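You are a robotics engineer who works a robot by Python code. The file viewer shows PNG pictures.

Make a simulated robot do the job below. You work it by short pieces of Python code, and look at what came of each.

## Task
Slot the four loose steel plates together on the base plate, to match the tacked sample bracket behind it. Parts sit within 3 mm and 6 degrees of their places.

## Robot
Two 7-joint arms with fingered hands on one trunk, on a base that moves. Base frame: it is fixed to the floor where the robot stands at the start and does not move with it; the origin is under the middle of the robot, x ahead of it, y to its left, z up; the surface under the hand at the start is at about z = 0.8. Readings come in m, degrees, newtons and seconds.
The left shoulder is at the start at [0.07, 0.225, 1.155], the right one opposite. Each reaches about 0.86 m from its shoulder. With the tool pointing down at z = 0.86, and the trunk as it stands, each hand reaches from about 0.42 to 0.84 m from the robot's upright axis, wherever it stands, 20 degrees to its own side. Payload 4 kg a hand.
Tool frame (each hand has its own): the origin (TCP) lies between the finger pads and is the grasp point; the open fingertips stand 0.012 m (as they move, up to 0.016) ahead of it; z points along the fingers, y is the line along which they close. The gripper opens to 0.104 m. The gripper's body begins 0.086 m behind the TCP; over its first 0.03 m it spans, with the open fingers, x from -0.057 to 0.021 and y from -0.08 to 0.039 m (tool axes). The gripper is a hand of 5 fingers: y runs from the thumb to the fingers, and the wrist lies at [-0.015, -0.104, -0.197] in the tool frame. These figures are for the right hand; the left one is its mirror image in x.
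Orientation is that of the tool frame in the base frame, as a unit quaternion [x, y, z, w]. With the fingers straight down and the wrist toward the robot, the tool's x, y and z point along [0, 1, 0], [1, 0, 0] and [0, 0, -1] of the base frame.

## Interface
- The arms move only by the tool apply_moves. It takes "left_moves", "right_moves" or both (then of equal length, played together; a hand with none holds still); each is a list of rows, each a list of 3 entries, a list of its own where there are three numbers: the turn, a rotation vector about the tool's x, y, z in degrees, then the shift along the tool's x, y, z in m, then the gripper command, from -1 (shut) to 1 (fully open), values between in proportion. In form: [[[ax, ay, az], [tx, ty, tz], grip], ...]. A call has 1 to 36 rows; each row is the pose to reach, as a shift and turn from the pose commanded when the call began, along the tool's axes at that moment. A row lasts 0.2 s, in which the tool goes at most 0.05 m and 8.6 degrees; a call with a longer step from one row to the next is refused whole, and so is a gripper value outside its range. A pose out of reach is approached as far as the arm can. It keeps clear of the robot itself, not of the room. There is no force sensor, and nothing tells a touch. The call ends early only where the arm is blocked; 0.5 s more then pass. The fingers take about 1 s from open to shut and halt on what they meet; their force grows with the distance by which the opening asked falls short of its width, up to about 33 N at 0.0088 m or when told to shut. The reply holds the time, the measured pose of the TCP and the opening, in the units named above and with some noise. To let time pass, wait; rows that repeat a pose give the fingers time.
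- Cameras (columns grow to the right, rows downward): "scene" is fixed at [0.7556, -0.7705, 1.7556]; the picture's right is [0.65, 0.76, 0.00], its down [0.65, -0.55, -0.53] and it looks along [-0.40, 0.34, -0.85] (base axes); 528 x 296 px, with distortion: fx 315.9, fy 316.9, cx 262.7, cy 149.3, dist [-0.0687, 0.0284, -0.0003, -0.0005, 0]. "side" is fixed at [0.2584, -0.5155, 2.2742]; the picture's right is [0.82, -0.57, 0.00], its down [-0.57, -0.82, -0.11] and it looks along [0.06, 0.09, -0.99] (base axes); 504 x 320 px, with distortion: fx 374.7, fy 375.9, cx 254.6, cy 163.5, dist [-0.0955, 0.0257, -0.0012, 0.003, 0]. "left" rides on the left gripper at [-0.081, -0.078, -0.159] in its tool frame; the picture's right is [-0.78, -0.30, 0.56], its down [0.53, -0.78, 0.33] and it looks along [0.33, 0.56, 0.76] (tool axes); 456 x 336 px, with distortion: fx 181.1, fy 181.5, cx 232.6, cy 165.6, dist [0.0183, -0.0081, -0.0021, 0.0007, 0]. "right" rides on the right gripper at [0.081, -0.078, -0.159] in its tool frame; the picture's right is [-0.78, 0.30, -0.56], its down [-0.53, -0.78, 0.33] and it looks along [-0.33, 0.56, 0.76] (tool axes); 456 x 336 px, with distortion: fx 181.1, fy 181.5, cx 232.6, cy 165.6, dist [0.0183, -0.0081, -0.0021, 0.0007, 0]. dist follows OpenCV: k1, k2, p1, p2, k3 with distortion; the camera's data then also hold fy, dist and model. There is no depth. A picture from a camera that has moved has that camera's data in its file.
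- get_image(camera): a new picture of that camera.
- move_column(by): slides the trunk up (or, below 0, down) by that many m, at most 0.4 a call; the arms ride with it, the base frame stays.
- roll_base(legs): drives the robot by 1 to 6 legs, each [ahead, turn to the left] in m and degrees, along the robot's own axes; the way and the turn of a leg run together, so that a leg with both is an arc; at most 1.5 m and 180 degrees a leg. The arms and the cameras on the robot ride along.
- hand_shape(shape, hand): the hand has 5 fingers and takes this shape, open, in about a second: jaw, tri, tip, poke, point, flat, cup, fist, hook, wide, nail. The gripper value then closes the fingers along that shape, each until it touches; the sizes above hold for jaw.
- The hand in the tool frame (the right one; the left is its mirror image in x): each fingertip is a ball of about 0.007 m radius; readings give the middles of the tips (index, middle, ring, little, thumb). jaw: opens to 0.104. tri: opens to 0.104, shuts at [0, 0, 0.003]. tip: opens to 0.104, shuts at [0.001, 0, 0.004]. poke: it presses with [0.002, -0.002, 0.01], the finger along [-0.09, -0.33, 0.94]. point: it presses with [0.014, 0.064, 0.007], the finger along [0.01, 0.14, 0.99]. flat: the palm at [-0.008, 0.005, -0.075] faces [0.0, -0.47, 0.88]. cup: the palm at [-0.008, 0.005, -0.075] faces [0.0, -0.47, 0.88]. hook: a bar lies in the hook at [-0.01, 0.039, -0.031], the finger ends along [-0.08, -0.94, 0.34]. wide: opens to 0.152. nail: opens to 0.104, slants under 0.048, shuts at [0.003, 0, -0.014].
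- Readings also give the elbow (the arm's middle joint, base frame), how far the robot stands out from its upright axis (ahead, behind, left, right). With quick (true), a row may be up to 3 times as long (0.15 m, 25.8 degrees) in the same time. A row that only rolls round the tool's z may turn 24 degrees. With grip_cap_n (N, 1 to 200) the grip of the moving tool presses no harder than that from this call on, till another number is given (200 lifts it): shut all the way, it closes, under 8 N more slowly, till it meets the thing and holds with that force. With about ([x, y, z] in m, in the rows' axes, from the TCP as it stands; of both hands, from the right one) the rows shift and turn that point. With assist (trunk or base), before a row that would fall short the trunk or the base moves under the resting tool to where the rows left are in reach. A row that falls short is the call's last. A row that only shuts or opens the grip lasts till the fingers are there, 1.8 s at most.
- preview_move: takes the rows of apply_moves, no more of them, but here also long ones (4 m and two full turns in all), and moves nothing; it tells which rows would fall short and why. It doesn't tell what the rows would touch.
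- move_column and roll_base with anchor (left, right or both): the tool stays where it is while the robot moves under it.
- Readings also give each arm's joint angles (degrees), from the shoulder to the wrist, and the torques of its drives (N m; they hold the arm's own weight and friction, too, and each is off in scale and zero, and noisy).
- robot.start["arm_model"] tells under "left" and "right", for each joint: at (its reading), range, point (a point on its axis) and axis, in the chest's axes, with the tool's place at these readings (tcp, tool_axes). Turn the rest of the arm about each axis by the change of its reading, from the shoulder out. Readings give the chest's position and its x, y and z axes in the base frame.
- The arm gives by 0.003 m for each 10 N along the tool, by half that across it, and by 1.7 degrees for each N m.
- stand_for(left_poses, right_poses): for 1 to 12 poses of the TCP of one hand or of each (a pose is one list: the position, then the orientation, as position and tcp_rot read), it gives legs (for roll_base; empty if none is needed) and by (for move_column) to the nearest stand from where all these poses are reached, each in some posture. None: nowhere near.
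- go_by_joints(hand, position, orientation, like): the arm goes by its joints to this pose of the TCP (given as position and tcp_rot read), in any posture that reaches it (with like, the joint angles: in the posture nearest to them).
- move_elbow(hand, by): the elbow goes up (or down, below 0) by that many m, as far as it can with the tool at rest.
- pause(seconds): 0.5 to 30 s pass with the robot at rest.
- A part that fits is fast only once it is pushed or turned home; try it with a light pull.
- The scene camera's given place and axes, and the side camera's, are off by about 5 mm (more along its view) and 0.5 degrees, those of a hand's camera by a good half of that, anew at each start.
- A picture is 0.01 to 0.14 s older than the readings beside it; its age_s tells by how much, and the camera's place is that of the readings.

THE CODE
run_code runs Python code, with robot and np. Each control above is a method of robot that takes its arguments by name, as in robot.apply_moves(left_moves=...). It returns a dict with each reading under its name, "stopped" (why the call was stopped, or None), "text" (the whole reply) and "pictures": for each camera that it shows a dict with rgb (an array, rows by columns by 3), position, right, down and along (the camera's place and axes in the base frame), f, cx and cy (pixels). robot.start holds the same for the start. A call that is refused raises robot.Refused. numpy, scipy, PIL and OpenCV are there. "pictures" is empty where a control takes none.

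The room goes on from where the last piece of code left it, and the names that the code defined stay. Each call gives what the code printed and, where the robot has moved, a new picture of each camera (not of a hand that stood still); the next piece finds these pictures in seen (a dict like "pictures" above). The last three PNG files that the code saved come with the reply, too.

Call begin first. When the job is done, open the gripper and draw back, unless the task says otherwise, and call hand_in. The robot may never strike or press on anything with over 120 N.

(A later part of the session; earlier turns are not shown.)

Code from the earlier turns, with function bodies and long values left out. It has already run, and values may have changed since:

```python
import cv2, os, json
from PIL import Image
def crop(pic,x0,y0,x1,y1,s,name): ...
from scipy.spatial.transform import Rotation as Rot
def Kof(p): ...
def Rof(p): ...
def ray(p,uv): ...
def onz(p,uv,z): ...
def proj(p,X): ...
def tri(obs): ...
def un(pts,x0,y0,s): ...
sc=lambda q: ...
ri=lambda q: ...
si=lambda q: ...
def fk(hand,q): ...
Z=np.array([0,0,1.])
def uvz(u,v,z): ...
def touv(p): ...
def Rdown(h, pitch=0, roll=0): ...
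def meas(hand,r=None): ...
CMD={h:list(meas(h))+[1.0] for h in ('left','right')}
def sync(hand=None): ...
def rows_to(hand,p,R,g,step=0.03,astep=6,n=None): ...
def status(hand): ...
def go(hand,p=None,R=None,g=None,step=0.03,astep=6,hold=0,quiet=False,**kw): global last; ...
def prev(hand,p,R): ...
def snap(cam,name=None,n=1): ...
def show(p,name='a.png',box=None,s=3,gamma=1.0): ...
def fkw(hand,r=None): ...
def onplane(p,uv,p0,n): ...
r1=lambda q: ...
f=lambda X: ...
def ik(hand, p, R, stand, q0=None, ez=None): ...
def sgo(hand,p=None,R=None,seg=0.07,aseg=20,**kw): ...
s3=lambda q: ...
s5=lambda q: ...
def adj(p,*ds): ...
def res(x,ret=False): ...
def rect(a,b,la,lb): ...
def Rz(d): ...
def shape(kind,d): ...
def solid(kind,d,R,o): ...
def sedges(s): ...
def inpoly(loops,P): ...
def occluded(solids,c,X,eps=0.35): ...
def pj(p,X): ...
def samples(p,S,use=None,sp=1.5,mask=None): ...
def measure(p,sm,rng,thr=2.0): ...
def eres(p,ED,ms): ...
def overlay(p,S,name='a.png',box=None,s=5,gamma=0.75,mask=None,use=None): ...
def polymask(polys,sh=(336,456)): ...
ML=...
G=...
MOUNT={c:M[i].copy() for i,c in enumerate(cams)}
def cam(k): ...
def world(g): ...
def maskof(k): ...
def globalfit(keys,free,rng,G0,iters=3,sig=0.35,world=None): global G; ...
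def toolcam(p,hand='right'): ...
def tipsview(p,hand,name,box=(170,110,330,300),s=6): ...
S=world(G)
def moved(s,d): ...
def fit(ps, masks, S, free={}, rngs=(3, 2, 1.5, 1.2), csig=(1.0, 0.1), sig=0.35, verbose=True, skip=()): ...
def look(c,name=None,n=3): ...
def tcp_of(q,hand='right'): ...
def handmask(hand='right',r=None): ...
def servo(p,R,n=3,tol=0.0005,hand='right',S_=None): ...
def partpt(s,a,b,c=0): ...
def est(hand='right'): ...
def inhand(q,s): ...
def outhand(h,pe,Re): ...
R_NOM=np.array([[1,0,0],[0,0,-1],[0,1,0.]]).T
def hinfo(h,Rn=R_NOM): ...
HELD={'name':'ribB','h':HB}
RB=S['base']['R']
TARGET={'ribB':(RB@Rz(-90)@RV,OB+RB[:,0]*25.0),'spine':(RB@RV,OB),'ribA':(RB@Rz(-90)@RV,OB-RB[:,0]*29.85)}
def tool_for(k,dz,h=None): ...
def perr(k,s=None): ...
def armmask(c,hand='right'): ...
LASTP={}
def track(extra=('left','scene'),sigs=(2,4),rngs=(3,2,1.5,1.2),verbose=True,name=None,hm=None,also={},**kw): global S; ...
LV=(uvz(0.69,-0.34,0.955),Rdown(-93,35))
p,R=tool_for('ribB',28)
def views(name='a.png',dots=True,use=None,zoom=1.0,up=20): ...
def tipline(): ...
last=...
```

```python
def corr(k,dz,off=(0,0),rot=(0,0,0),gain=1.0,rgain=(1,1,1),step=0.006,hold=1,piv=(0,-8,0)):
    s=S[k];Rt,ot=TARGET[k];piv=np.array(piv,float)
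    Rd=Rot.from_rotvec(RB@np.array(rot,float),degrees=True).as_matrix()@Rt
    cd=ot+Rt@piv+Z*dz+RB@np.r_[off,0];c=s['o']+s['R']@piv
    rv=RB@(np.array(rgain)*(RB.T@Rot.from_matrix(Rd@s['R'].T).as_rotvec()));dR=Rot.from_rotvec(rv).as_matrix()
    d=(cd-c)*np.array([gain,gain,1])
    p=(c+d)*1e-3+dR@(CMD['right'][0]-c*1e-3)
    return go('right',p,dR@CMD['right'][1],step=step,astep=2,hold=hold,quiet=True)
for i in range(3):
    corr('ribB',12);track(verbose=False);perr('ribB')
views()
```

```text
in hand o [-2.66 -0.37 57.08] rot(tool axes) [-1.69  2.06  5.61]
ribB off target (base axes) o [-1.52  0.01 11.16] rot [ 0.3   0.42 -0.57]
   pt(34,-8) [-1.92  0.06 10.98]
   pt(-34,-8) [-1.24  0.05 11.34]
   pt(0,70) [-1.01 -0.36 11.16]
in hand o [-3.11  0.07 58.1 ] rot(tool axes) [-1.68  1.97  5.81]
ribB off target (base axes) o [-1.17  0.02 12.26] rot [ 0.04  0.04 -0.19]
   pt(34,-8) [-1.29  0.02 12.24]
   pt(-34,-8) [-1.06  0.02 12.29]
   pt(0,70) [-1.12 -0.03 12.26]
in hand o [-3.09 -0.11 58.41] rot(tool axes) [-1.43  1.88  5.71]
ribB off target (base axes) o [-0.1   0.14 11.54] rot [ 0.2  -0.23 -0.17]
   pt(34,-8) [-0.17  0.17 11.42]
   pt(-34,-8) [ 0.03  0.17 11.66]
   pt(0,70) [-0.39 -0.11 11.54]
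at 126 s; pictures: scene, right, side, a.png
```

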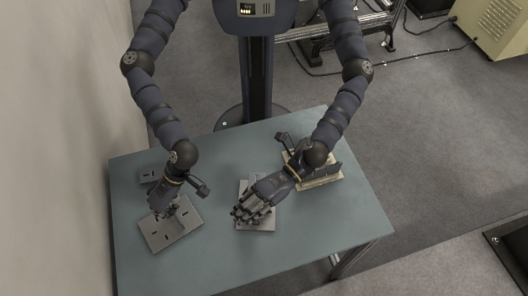

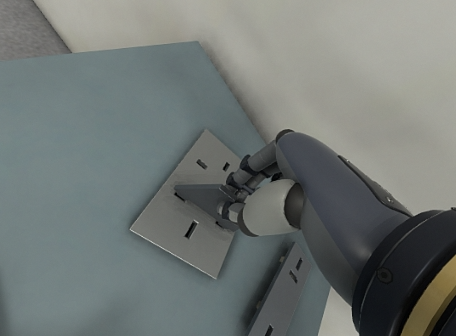

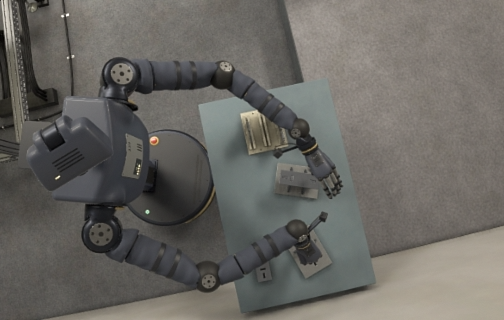

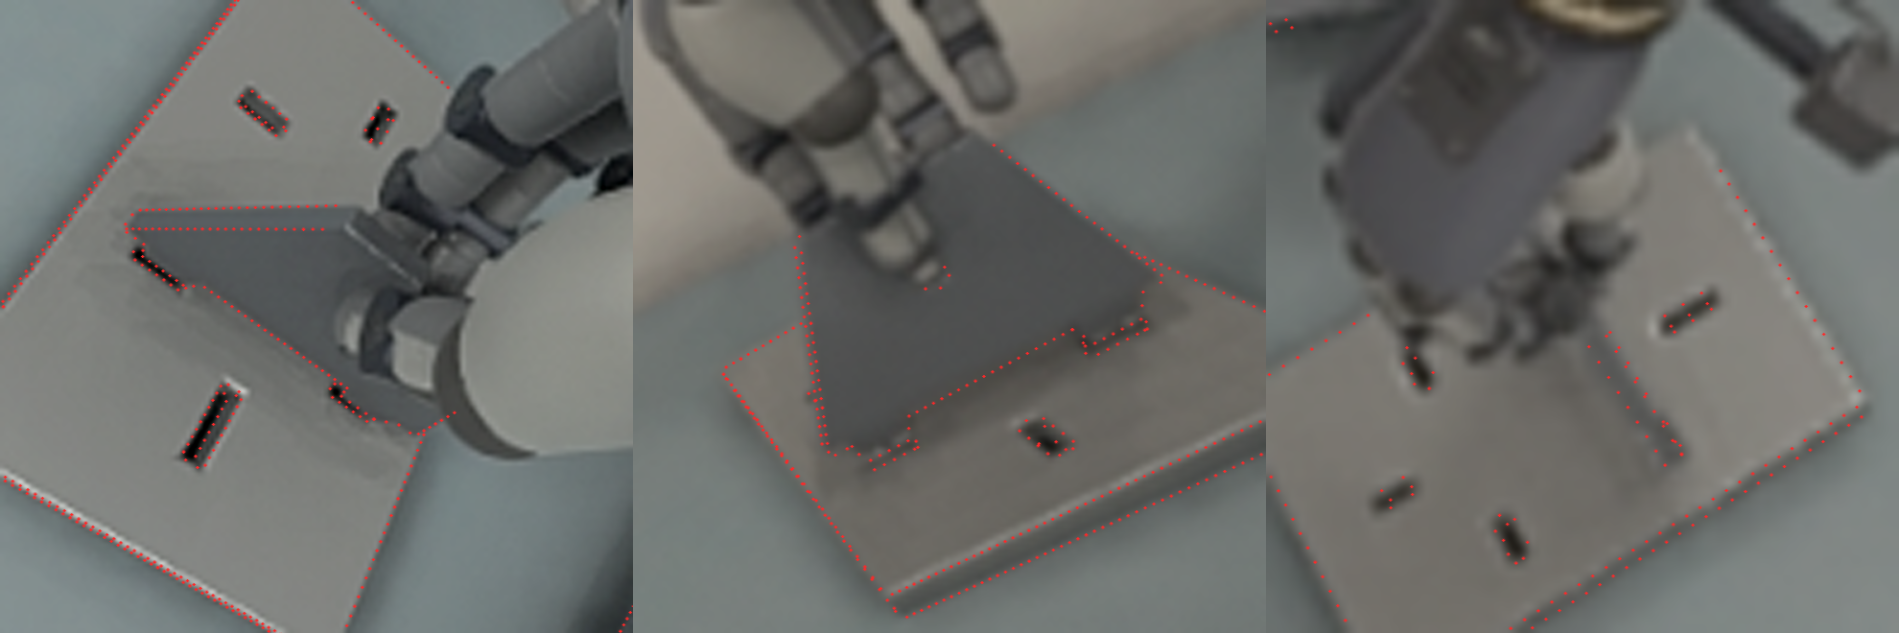

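```python
corr('ribB',4,step=0.004,rgain=(0,0,0));track(verbose=True);perr('ribB');tipline();views()
```

```text
res {'base:le': (257, 0.18), 'base:ri': (442, 0.15), 'base:sc': (152, 0.15), 'ribB:le': (90, 0.4), 'ribB:ri': (101, 0.11), 'ribB:sc': (23, 0.45), 'sA:le': (53, 0.28), 'sB:le': (53, 0.15), 'sbase:le': (24, 0.07), 'sspine:le': (88, 0.66), 'stop:le': (364, 0.41), 'top:ri': (232, 0.13), 'top:sc': (25, 0.11)}
  ribB moved [-0.33 -0.02  0.03  0.78  0.25  0.02] sd [0.71 0.73 1.18 0.67 0.74 0.49]
  right cam [-0.1  -0.1   0.15 -0.01  0.03 -0.01] sd [0.39 0.4  0.37 0.08 0.08 0.07]
  left cam [ 0.22 -0.03  0.24 -0.01 -0.02  0.01] sd [0.24 0.23 0.21 0.05 0.05 0.05]
in hand o [-3.61 -0.97 58.3 ] rot(tool axes) [-0.66  1.63  5.67]
ribB off target (base axes) o [-0.74 -0.03  4.29] rot [ 0.52 -1.15  0.23]
   pt(34,-8) [-0.44  0.04  3.98]
   pt(-34,-8) [-0.71  0.04  4.6 ]
   pt(0,70) [-2.15 -0.67  4.27]
127.8 0.0002   5.7   7.6   3.7 | -10.4   7.0   4.6 | -27.7   5.5  -1.3 | -43.0   3.9 -12.4 |  -0.6  -9.1   3.5
at 128 s; pictures: scene, right, side, a.png
```

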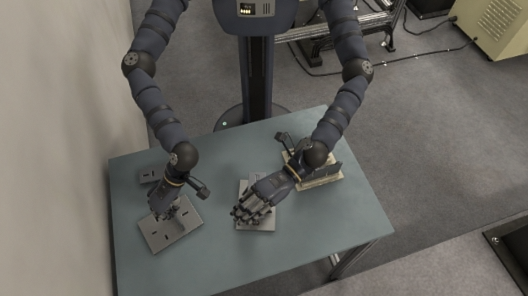

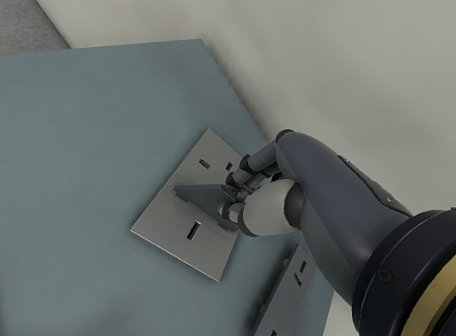

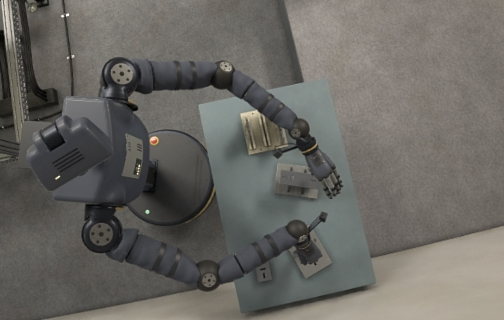

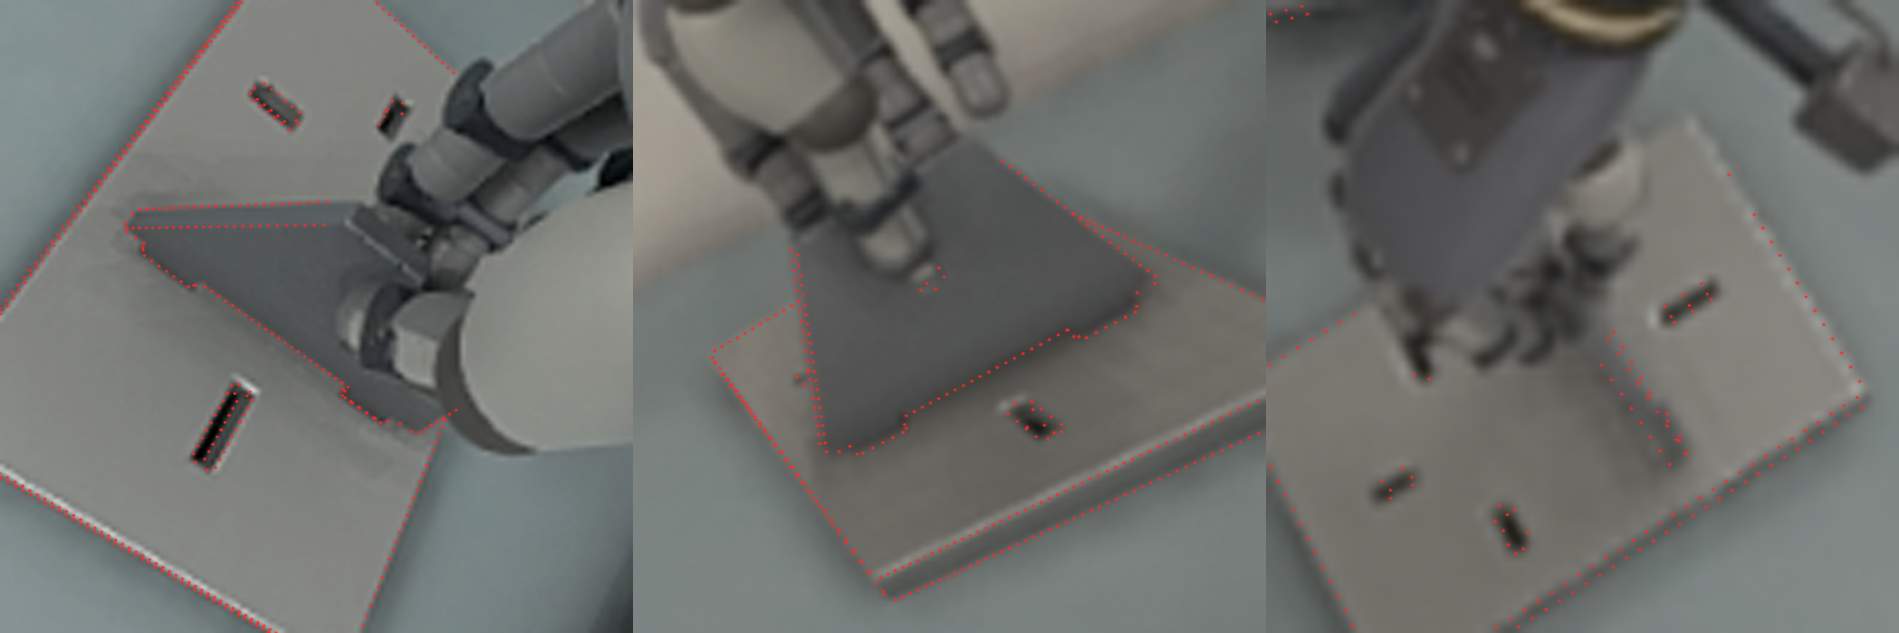

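```python
go('right',CMD['right'][0]+RB@np.array([0.0012,0.0003,-0.006]),step=0.003,hold=2)
track(verbose=False);perr('ribB');tipline();views()
```

```text
right p [ 0.3285 -0.7506  0.8692] err mm [0.4047 0.693  2.93  ] rot err [-0.1   0.1   0.16] w 0.0 q [71.7, 23.2, -82.6, 56.0, 40.2, -79.9, 88.5] elbow uv [ 0.257 -0.544  1.125]
in hand o [-3.52  1.07 58.04] rot(tool axes) [-2.49  1.69  5.41]
ribB off target (base axes) o [-0.64 -0.23 -0.51] rot [0.39 0.73 0.5 ]
   pt(34,-8) [-0.45 -0.17 -0.74]
   pt(-34,-8) [-1.03 -0.18 -0.28]
   pt(0,70) [ 0.26 -0.7  -0.52]
129.1 0.0   5.7   7.6   3.7 | -10.4   7.0   4.6 | -26.7   6.2  -0.9 | -43.0   3.9 -12.4 |  -0.6  -9.1   3.5
at 129 s; pictures: scene, right, side, a.png
```

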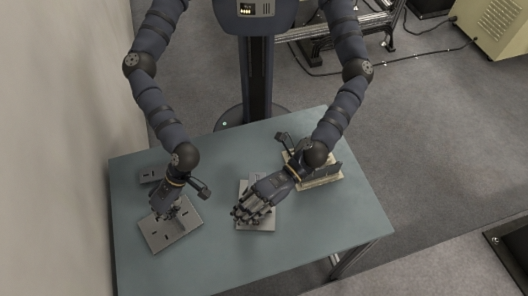

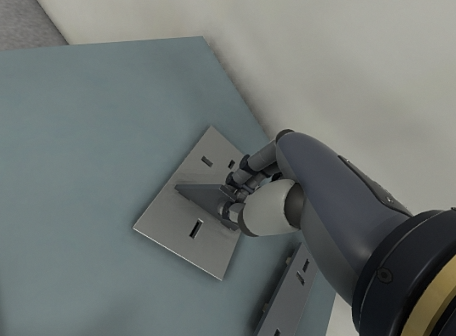

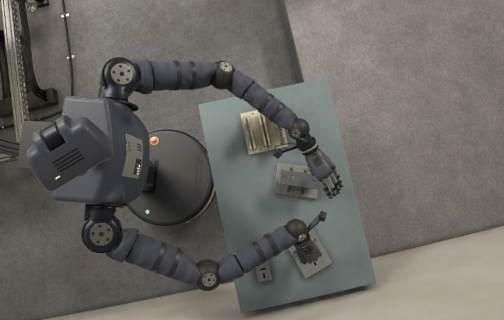

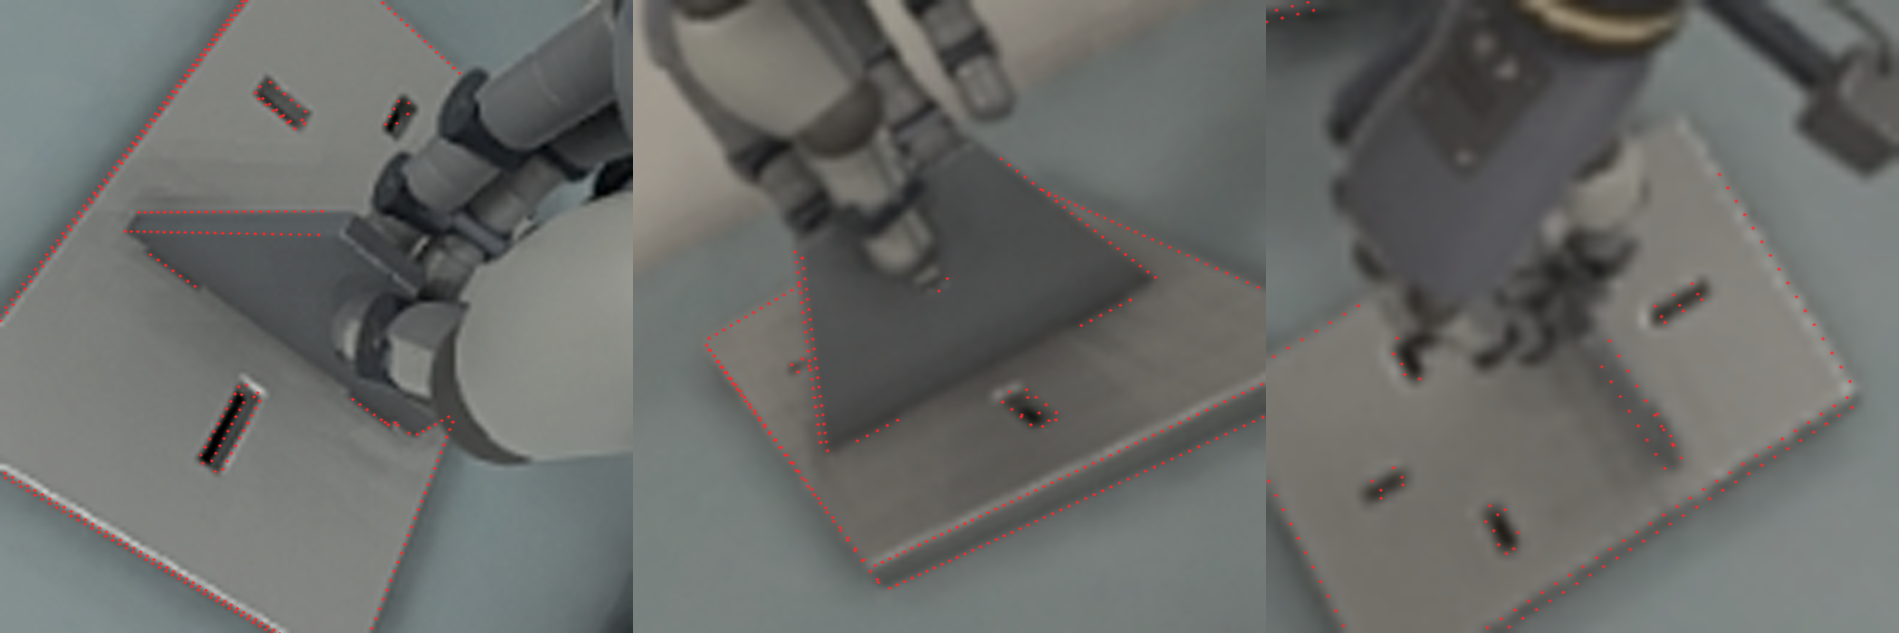

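```python
go('right',CMD['right'][0]+[0,0,0.001],quiet=True)
go('right',g=-0.4,hold=2,quiet=True);tipline()
go('right',CMD['right'][0]+[0,0,0.06],step=0.01)
def survey(free,extra=('left','scene'),rngs=(3,2,1.5,1.2),verbose=True,name=None):
    global S
    q=look('right',name,3);m=handmask();(q,),_=fit([q],[m],S,rngs=(3,1.5),verbose=False,skip=tuple(free),csig=(1.2,0.15));ps=[q];ms=[m]
    for c in extra:
        LASTP[c]=snap(c,name and name+c[0],3 if c=='left' else 6);l=adj(LASTP[c],MOUNT[c]);mk=armmask(c)
        if c=='left':
            mk|=ML;(l,),_=fit([l],[mk],S,rngs=(3,1.5),verbose=False,skip=tuple(free),csig=(1.2,0.15))
        else: mk|=armmask(c,'left')
        ps.append(l);ms.append(mk)
    qs,S=fit(ps,ms,S,free,rngs=rngs,verbose=verbose);HELD['q']=qs;HELD['m']=ms
S['ribB']['piv']=np.zeros(3)
survey({'ribB':(1,3)});perr('ribB');views()
```

```text
131.2 0.0321   6.6  22.8   4.3 | -11.2  23.9   4.1 | -28.0  22.8  -0.3 | -43.3  25.4 -12.4 |  -0.1 -24.3   3.2
right p [ 0.3293 -0.748   0.9297] err mm [1.2047 3.293  2.43  ] rot err [-0.1  -0.01  0.16] w 0.0321 q [76.5, 25.4, -81.3, 61.2, 42.7, -86.0, 87.0] elbow uv [ 0.257 -0.556  1.154]
res {'base:le': (256, 0.16), 'base:ri': (393, 0.14), 'base:sc': (174, 0.15), 'rack:sc': (54, 0.3), 'ribB:le': (138, 0.27), 'ribB:ri': (93, 0.2), 'ribB:sc': (34, 0.46), 'sA:le': (50, 0.3), 'sA:sc': (5, 0.22), 'sB:le': (53, 0.22), 'sB:sc': (6, 0.51), 'sbase:le': (24, 0.1), 'sbase:ri': (64, 0.25), 'sbase:sc': (83, 0.17), 'spine:sc': (29, 0.15), 'sspine:le': (87, 0.6), 'sspine:sc': (4, 0.51), 'stop:le': (358, 0.35), 'stop:sc': (22, 0.42), 'top:le': (1, 0.7), 'top:ri': (246, 0.16), 'top:sc': (6, 0.07)}
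  ribB moved [ 0.16  0.25 -0.1   0.66 -0.32  0.56] sd [0.47 0.68 0.69 0.57 0.5  0.69]
  right cam [ 0.06 -0.22 -0.06 -0.01 -0.01 -0.01] sd [0.45 0.45 0.27 0.08 0.07 0.08]
  left cam [ 0.28 -0.18  0.37 -0.05 -0.02  0.01] sd [0.24 0.24 0.21 0.05 0.05 0.05]
ribB off target (base axes) o [-0.38 -0.36 -0.62] rot [0.12 0.05 1.06]
   pt(34,-8) [ 0.25 -0.34 -0.69]
   pt(-34,-8) [-1.01 -0.35 -0.54]
   pt(0,70) [-0.31 -0.51 -0.62]
at 133 s; pictures: scene, right, side, a.png
```

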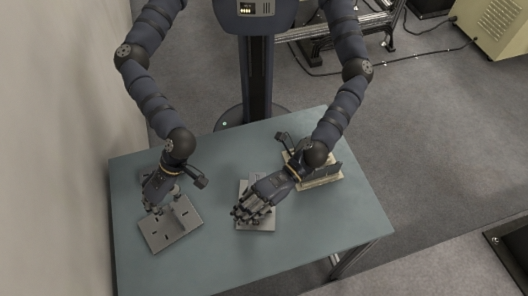

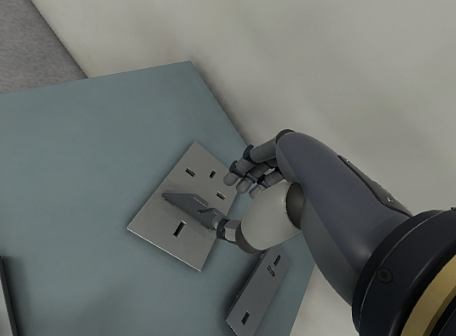

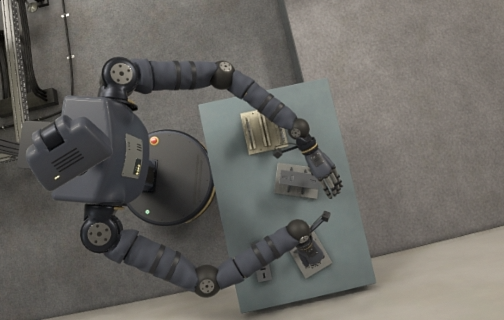

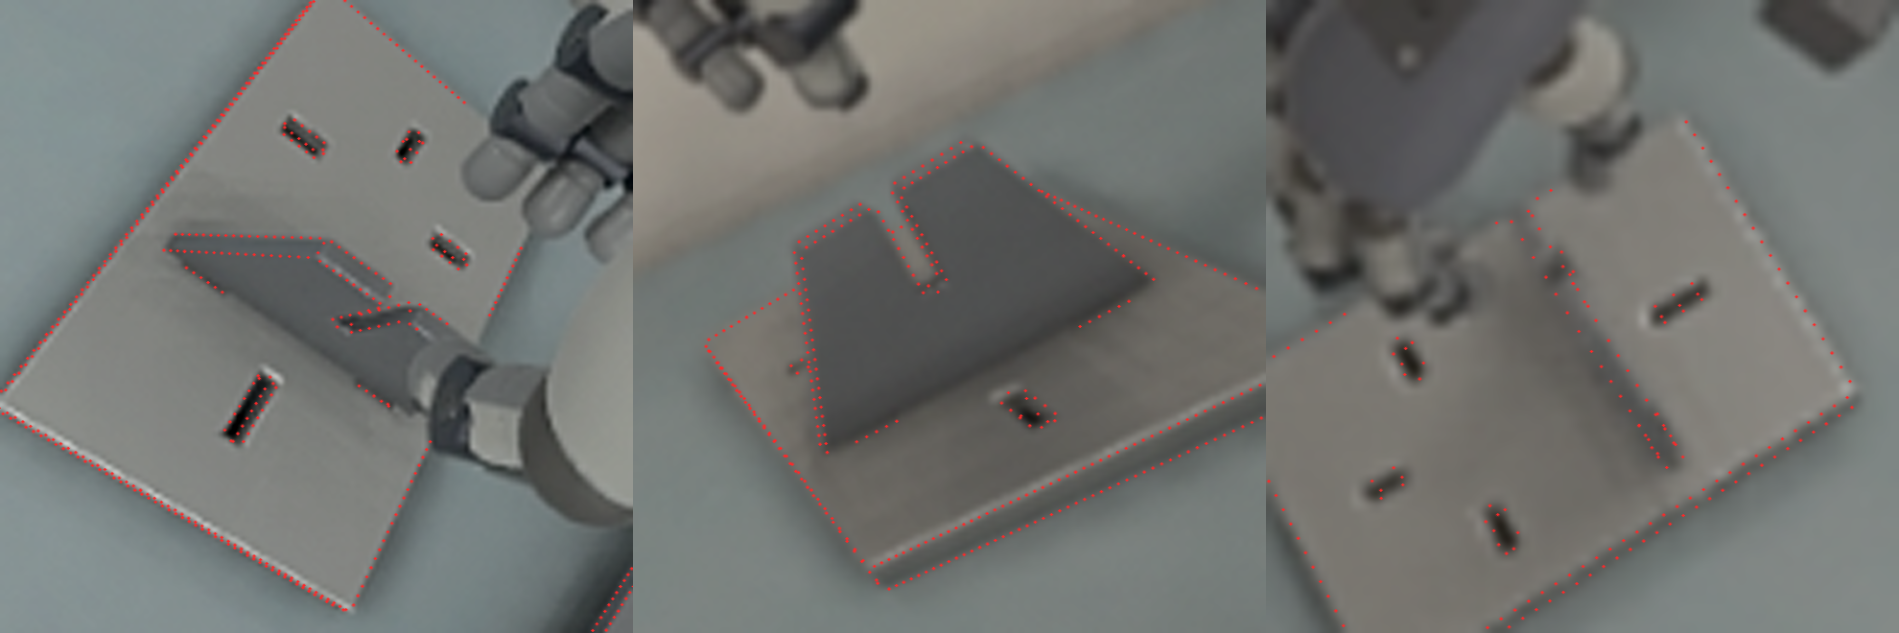

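```python
LP=(uvz(0.50,0.20,1.05),Rdown(-35))
def left_park():
    ok=sgo('left',LV[0]+[0,0,0.06],LV[1],seg=0.1)
    if ok: ok=sgo('left',uvz(0.60,-0.05,1.06),Rdown(-55,15),seg=0.15,aseg=30)
    if ok: ok=sgo('left',*LP,seg=0.15,aseg=30)
    return ok
def left_view(lv=None):
    lv=lv or LV
    ok=sgo('left',uvz(0.60,-0.05,1.06),Rdown(-55,15),seg=0.15,aseg=30)
    if ok: ok=sgo('left',lv[0]+[0,0,0.05],lv[1],seg=0.12,aseg=30)
    if ok: ok=sgo('left',*lv)
    return ok
go('right',CMD['right'][0]+[0,0,0.05],quiet=True)
ok=left_park()
last=robot.hand_shape(shape='tri',hand='right');go('right',g=-0.3,quiet=True)
Rg=Rdown(G['pyaw']-90); pg=partpt(S['spine'],-4.5,G['H']-18)
if ok: ok=sgo('right',[0.40,-0.55,0.99],Rdown(-50),seg=0.1)
if ok: ok=sgo('right',pg+[0,0,0.07],Rg,seg=0.1)
q=servo(pg+[0,0,0.07],Rg,n=2,tol=0.001);tipline()
overlay(q,S,'a.png',(80,110,330,336),5,mask=handmask())
```

```text
left p [ 0.4897 -0.5875  1.0113] err mm [-4.4168  2.0325 -3.7   ] rot err [-0.05  0.08  0.21] w 0.1036 q [70.0, 20.4, -72.5, 62.4, 107.1, -23.2, -40.6] elbow uv [0.431 0.092 1.12 ]
left p [ 0.5272 -0.2877  1.0602] err mm [-1.5985  0.1752  0.2   ] rot err [-0.02 -0.11 -0.13] w 0.1036 q [81.6, 66.1, -80.4, 119.0, 52.3, -53.2, 47.5] elbow uv [0.342 0.32  1.205]
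left p [ 0.5379 -0.0183  1.0493] err mm [-0.2889  0.4807 -0.7   ] rot err [-0.11  0.2  -0.23] w 0.1036 q [77.4, 105.0, -73.8, 126.1, 77.6, -58.3, 30.1] elbow uv [0.14  0.406 1.237]
right p [ 0.3984 -0.548   0.9921] err mm [-1.6  2.   2.1] rot err [-0.32 -0.12 -0.27] w 0.0374 q [80.7, 21.1, -81.9, 88.4, 44.7, -86.1, 77.3] elbow uv [ 0.276 -0.536  1.166]
right p [ 0.5094 -0.3173  0.9355] err mm [-0.5306  0.6015 -1.5017] rot err [-0.51 -0.06  0.15] w 0.0374 q [76.1, -10.5, -87.5, 66.0, 41.7, -72.0, 66.0] elbow uv [ 0.322 -0.364  1.144]
servo err [ 0.99 -0.32  0.63] [ 0.48 -0.04 -0.11]
servo err [ 0.29  0.55 -0.5 ] [-0.32 -0.06 -0.11]
153.9 0.0374   7.6  24.9   3.6 |  -9.0  25.2   3.6 | -25.4  -6.7 -54.7 | -35.5  -8.1 -60.8 |   0.2 -25.3   3.2
at 154 s; pictures: scene, right, left, side, a.png
```

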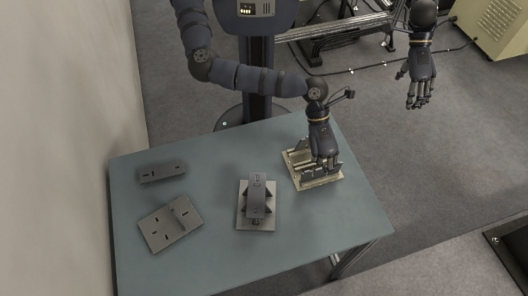

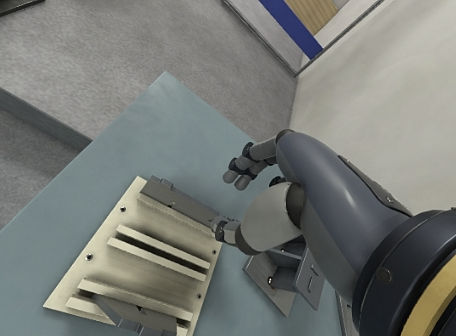

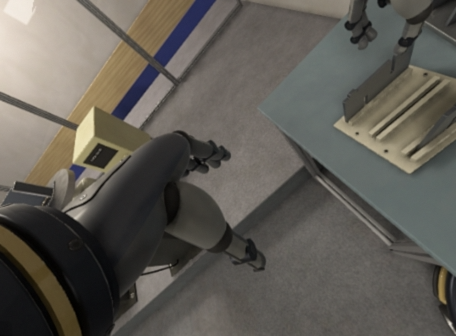

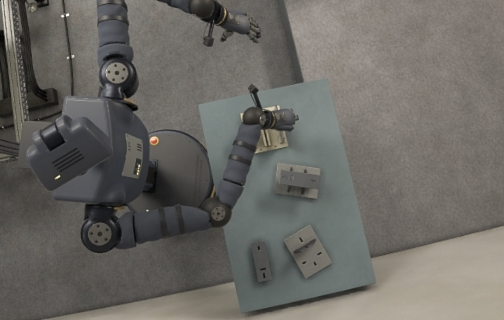

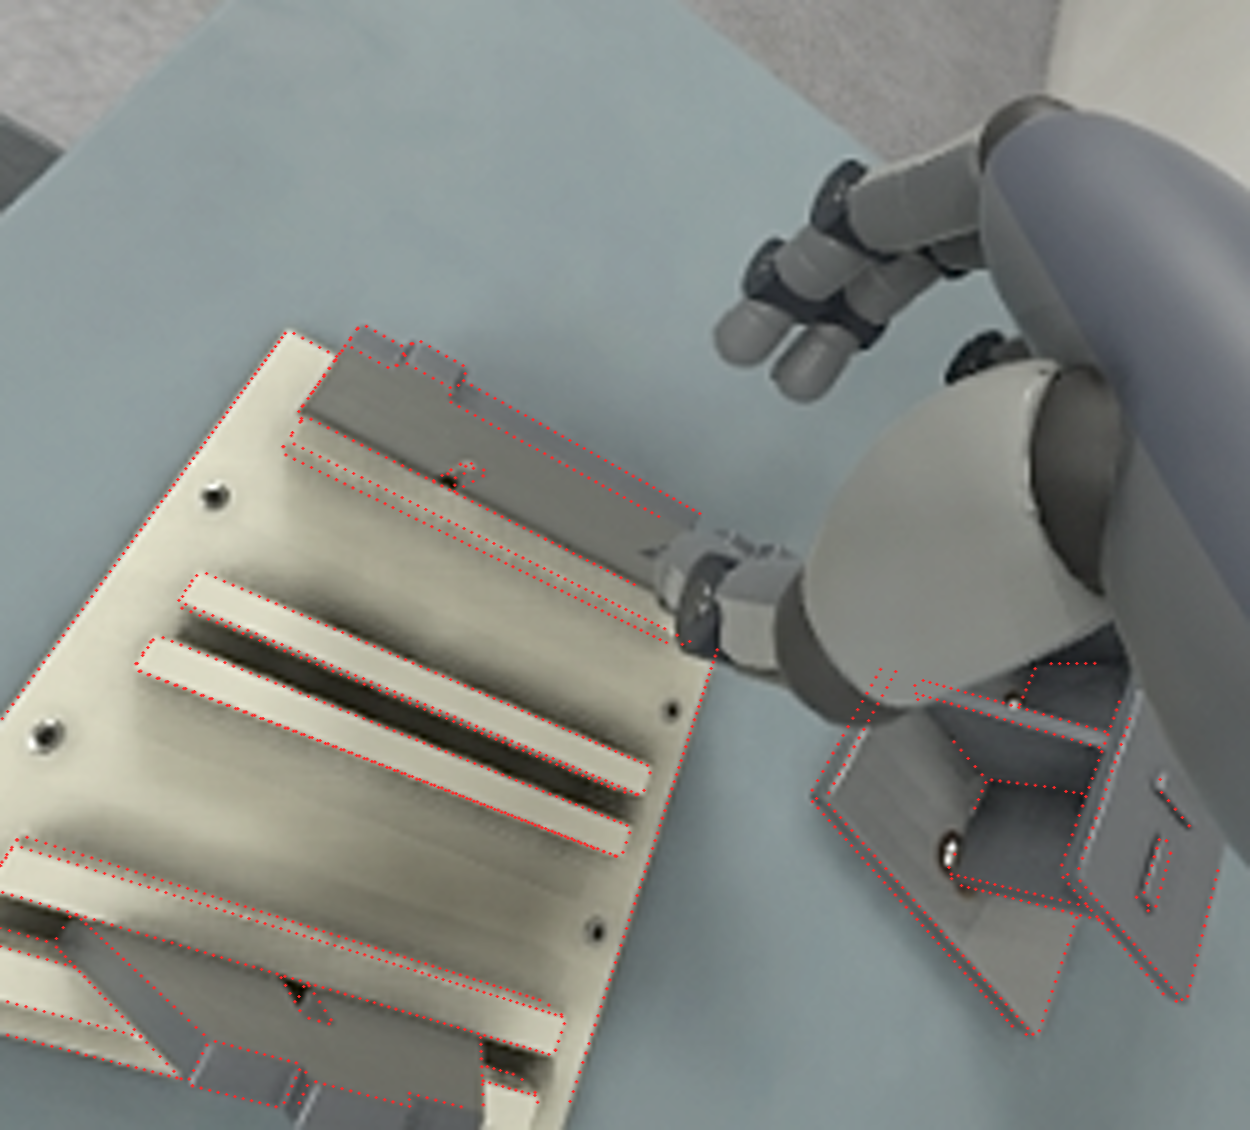

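```python
go('right',pg+[0,0,0.025],Rg,step=0.012,quiet=True)
go('right',pg,Rg,step=0.008,hold=1)
q=servo(pg,Rg,n=3,tol=0.0009);tipline()
go('right',g=-0.75,hold=1,quiet=True);tipline()
go('right',g=-1,hold=3,grip_cap_n=20);tipline()
S['spine']['piv']=np.array([-4.5,48,0])
HELD={'name':'spine','h':inhand(q,S['spine'])}
track(extra=('left',));views('a.png',zoom=0.8,up=35)
p0=CMD['right'][0].copy()
go('right',p0+[0,0,0.03],step=0.005);tipline()
track(extra=('left',));views('b.png',zoom=0.8,up=35)
```

```text
right p [ 0.5109 -0.317   0.8656] err mm [ 0.9694  0.9015 -1.4017] rot err [ 0.16 -0.03  0.15] w 0.0374 q [70.0, -11.9, -91.6, 59.7, 37.8, -64.5, 67.1] elbow uv [ 0.312 -0.353  1.109]
servo err [-0.6  -0.04  0.5 ] [-0.24 -0.01 -0.08]
156.4 0.0374   7.6  24.9   3.6 |  -9.0  25.2   3.6 | -25.4  -6.7 -54.7 | -35.5  -8.1 -60.8 |   0.2 -25.3   3.2
158.1 0.0124   8.4  10.8   3.0 |  -9.0   9.7   2.7 | -25.7  -6.9 -58.4 | -35.8  -8.1 -64.5 |   0.5  -9.3   0.8
right p [ 0.5113 -0.3165  0.8655] err mm [ 1.3694  1.4015 -1.5017] rot err [ 0.22 -0.13  0.15] w 0.0022 q [69.9, -11.9, -91.6, 59.7, 37.8, -64.4, 67.1] elbow uv [ 0.312 -0.353  1.109]
159.9 0.0022   7.7   4.3   2.3 | -13.8   4.2   3.3 | -24.4  -6.5 -62.5 | -35.7  -7.4 -69.0 |   0.5 -11.0   2.8
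res {'rack:le': (215, 0.4), 'rack:ri': (216, 0.06), 'ribA:le': (73, 0.17), 'ribA:ri': (26, 0.44), 'sA:ri': (30, 0.18), 'sbase:ri': (150, 0.13), 'spine:le': (60, 0.19), 'spine:ri': (117, 0.25), 'sspine:ri': (54, 0.29)}
  spine moved [ 1.73 -1.44 -0.94 -0.35 -0.83 -0.6 ] sd [0.69 0.38 1.21 0.43 0.5  0.57]
  right cam [-0.05  0.16 -0.1   0.04  0.02  0.02] sd [0.27 0.26 0.18 0.07 0.06 0.05]
  left cam [ 0.38 -0.35  0.33  0.01  0.01  0.03] sd [0.67 0.62 0.62 0.08 0.08 0.07]
in hand o [ 3.33  2.38 52.7 ] rot(tool axes) [-0.8  -0.27  0.68]
right p [ 0.5094 -0.318   0.8969] err mm [-0.5306 -0.0985 -0.1017] rot err [0.1  0.06 0.15] w 0.0002 q [72.4, -10.8, -89.3, 63.2, 39.2, -68.1, 66.4] elbow uv [ 0.317 -0.361  1.123]
161.6 0.0002   7.7   4.3   2.3 |  -6.3   5.0   2.8 | -24.7  -4.4 -65.9 | -37.4  -5.9 -69.9 |   1.1 -10.8   3.2
res {'rack:le': (228, 0.34), 'rack:ri': (231, 0.09), 'ribA:le': (70, 0.18), 'ribA:ri': (72, 0.31), 'sA:ri': (57, 0.12), 'sbase:le': (8, 0.36), 'sbase:ri': (140, 0.12), 'spine:le': (81, 0.44), 'spine:ri': (148, 0.19), 'sspine:ri': (53, 0.15), 'stop:ri': (60, 0.2)}
  spine moved [-0.08  1.69  0.08  1.64  3.03  0.95] sd [0.47 0.44 1.12 0.49 0.42 0.35]
  right cam [-0.03  0.02  0.05  0.   -0.   -0.01] sd [0.28 0.27 0.18 0.06 0.05 0.04]
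  left cam [ 0.2  -0.17  0.11 -0.01  0.    0.01] sd [0.64 0.62 0.61 0.08 0.07 0.07]
in hand o [ 5.12 -1.3  52.48] rot(tool axes) [ 2.64  0.06 -0.25]
at 162 s; pictures: scene, right, side, a.png, b.png
```

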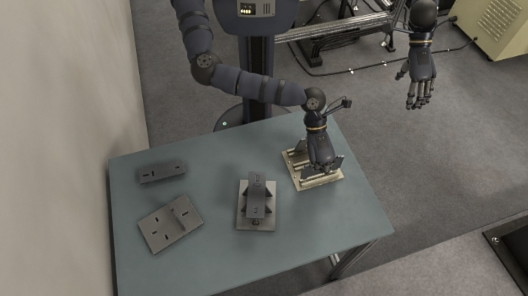

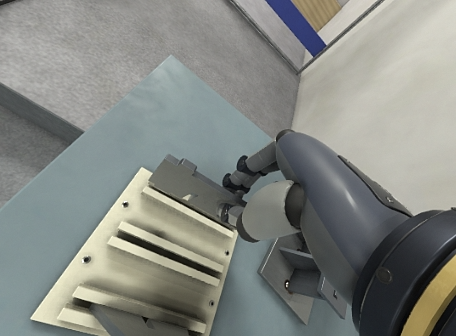

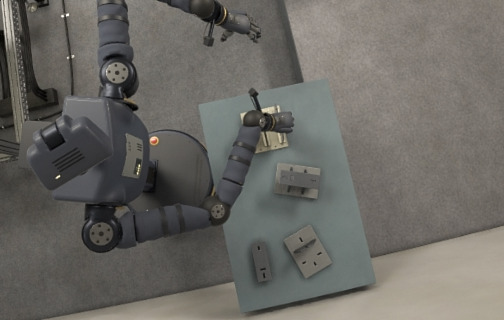

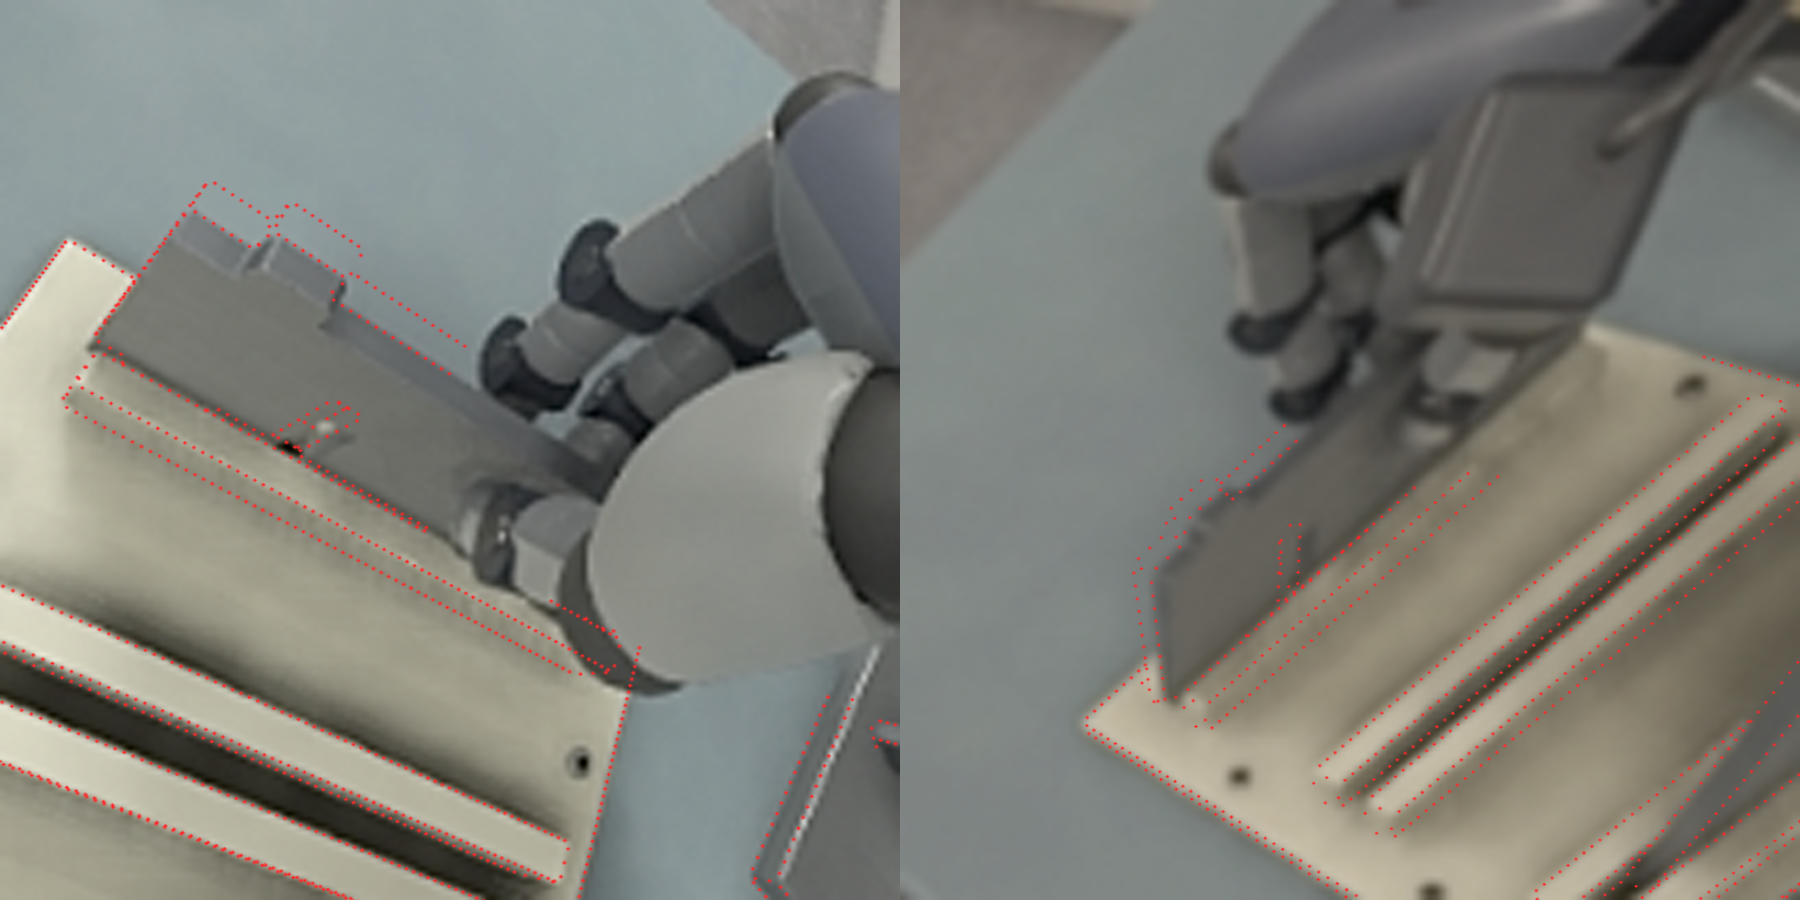

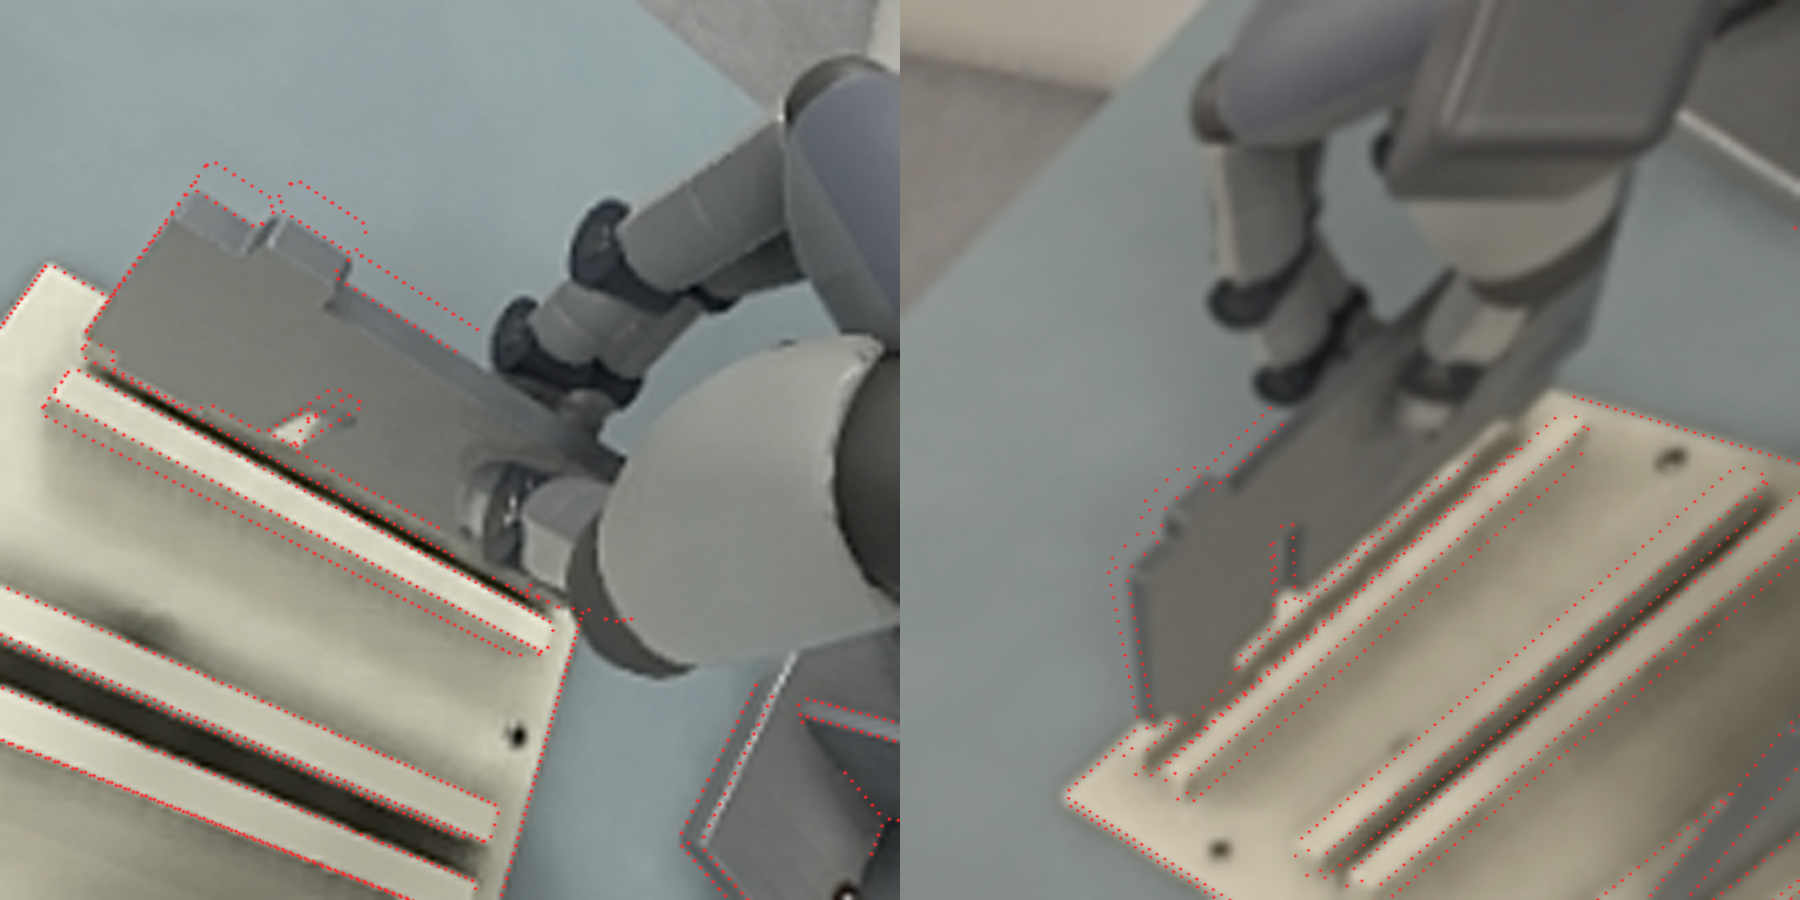

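```python
go('right',p0+[0,0,0.13],step=0.012);tipline()
def score(q,S_,k,m):
    sm=[s for s in samples(q,S_,mask=m) if s['k']==k]
    if not sm: return 0
    ms=measure(q,sm,1.6)[0];return float((ms['w']*np.exp(-0.5*(ms['off']/0.45)**2)).sum()/len(sm[0]['ei']))
def hsearch(dys=(-3,-1.5,0,1.5,3),rxs=(-4,0,4),rzs=(-4,0,4),top=3):
    # coarse search of the in-hand pose in the right picture
    q=look('right');m=handmask();k=HELD['name'];pe,Re=tcp_of(q);c=[]
    for dy in dys:
        for rx in rxs:
            for rz in rzs:
                h=moved(HELD['h'],np.array([0,dy,0,rx,0,rz]));S_={k:outhand(h,pe,Re)}
                (q2,),S2=fit([q],[m],S_,{k:(2,4)},rngs=(2.5,1.7),csig=(0.01,0.001),verbose=False)
                c.append((score(q2,S2,k,m),inhand(q2,S2[k])))
    c.sort(key=lambda a:-a[0]);print([round(a[0],2) for a in c]);HELD['h']=c[0][1];hinfo(c[0][1],HELD.get('Rn',R_NOM))
HELD['h']=dict(HELD['h'],o=np.array([4.5,-3.2,52]),R=R_NOM)
hsearch(dys=(-1.5,0,1.5),rxs=(-3,3),rzs=(-3,3))
track(extra=('left','scene'));views('a.png',zoom=0.8,up=35)
```

```text
right p [ 0.5113 -0.3162  0.9936] err mm [ 1.3694  1.7015 -3.4017] rot err [0.25 0.03 0.15] w 0.0012 q [83.5, -10.1, -86.3, 67.5, 49.3, -74.8, 65.3] elbow uv [ 0.331 -0.366  1.184]
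163.9 0.0012   9.3   5.1   3.4 |  -6.3   5.0   2.8 | -24.7  -4.4 -65.9 | -37.4  -5.9 -69.9 |   1.1 -10.8   3.2
[0.67, 0.67, 0.66, 0.66, 0.62, 0.48, 0.46, 0.46, 0.36, 0.32, 0.22, 0.14]
in hand o [ 4.58 -2.37 50.72] rot(tool axes) [-1.76 -0.64  1.46]
res {'base:ri': (105, 0.21), 'base:sc': (193, 0.14), 'rack:le': (237, 0.36), 'rack:ri': (302, 0.1), 'ribA:le': (73, 0.18), 'ribA:ri': (123, 0.19), 'ribB:ri': (7, 0.11), 'ribB:sc': (36, 0.48), 'sA:le': (19, 0.16), 'sA:ri': (62, 0.19), 'sB:le': (18, 0.23), 'sB:ri': (1, 0.13), 'sbase:le': (57, 0.3), 'sbase:ri': (123, 0.15), 'spine:le': (177, 0.18), 'spine:ri': (173, 0.11), 'sspine:ri': (46, 0.24), 'stop:ri': (113, 0.12), 'top:sc': (114, 0.46)}
  spine moved [ 0.    0.05  0.21 -0.2  -0.02  0.05] sd [0.34 0.32 0.58 0.25 0.21 0.23]
  right cam [-0.09 -0.    0.03 -0.    0.01 -0.01] sd [0.32 0.3  0.21 0.05 0.04 0.04]
  left cam [-0.23 -0.07 -0.06 -0.    0.01  0.02] sd [0.46 0.55 0.54 0.07 0.06 0.06]
in hand o [ 4.45 -2.31 50.45] rot(tool axes) [-1.86 -0.81  1.41]
at 164 s; pictures: scene, right, side, a.png
```

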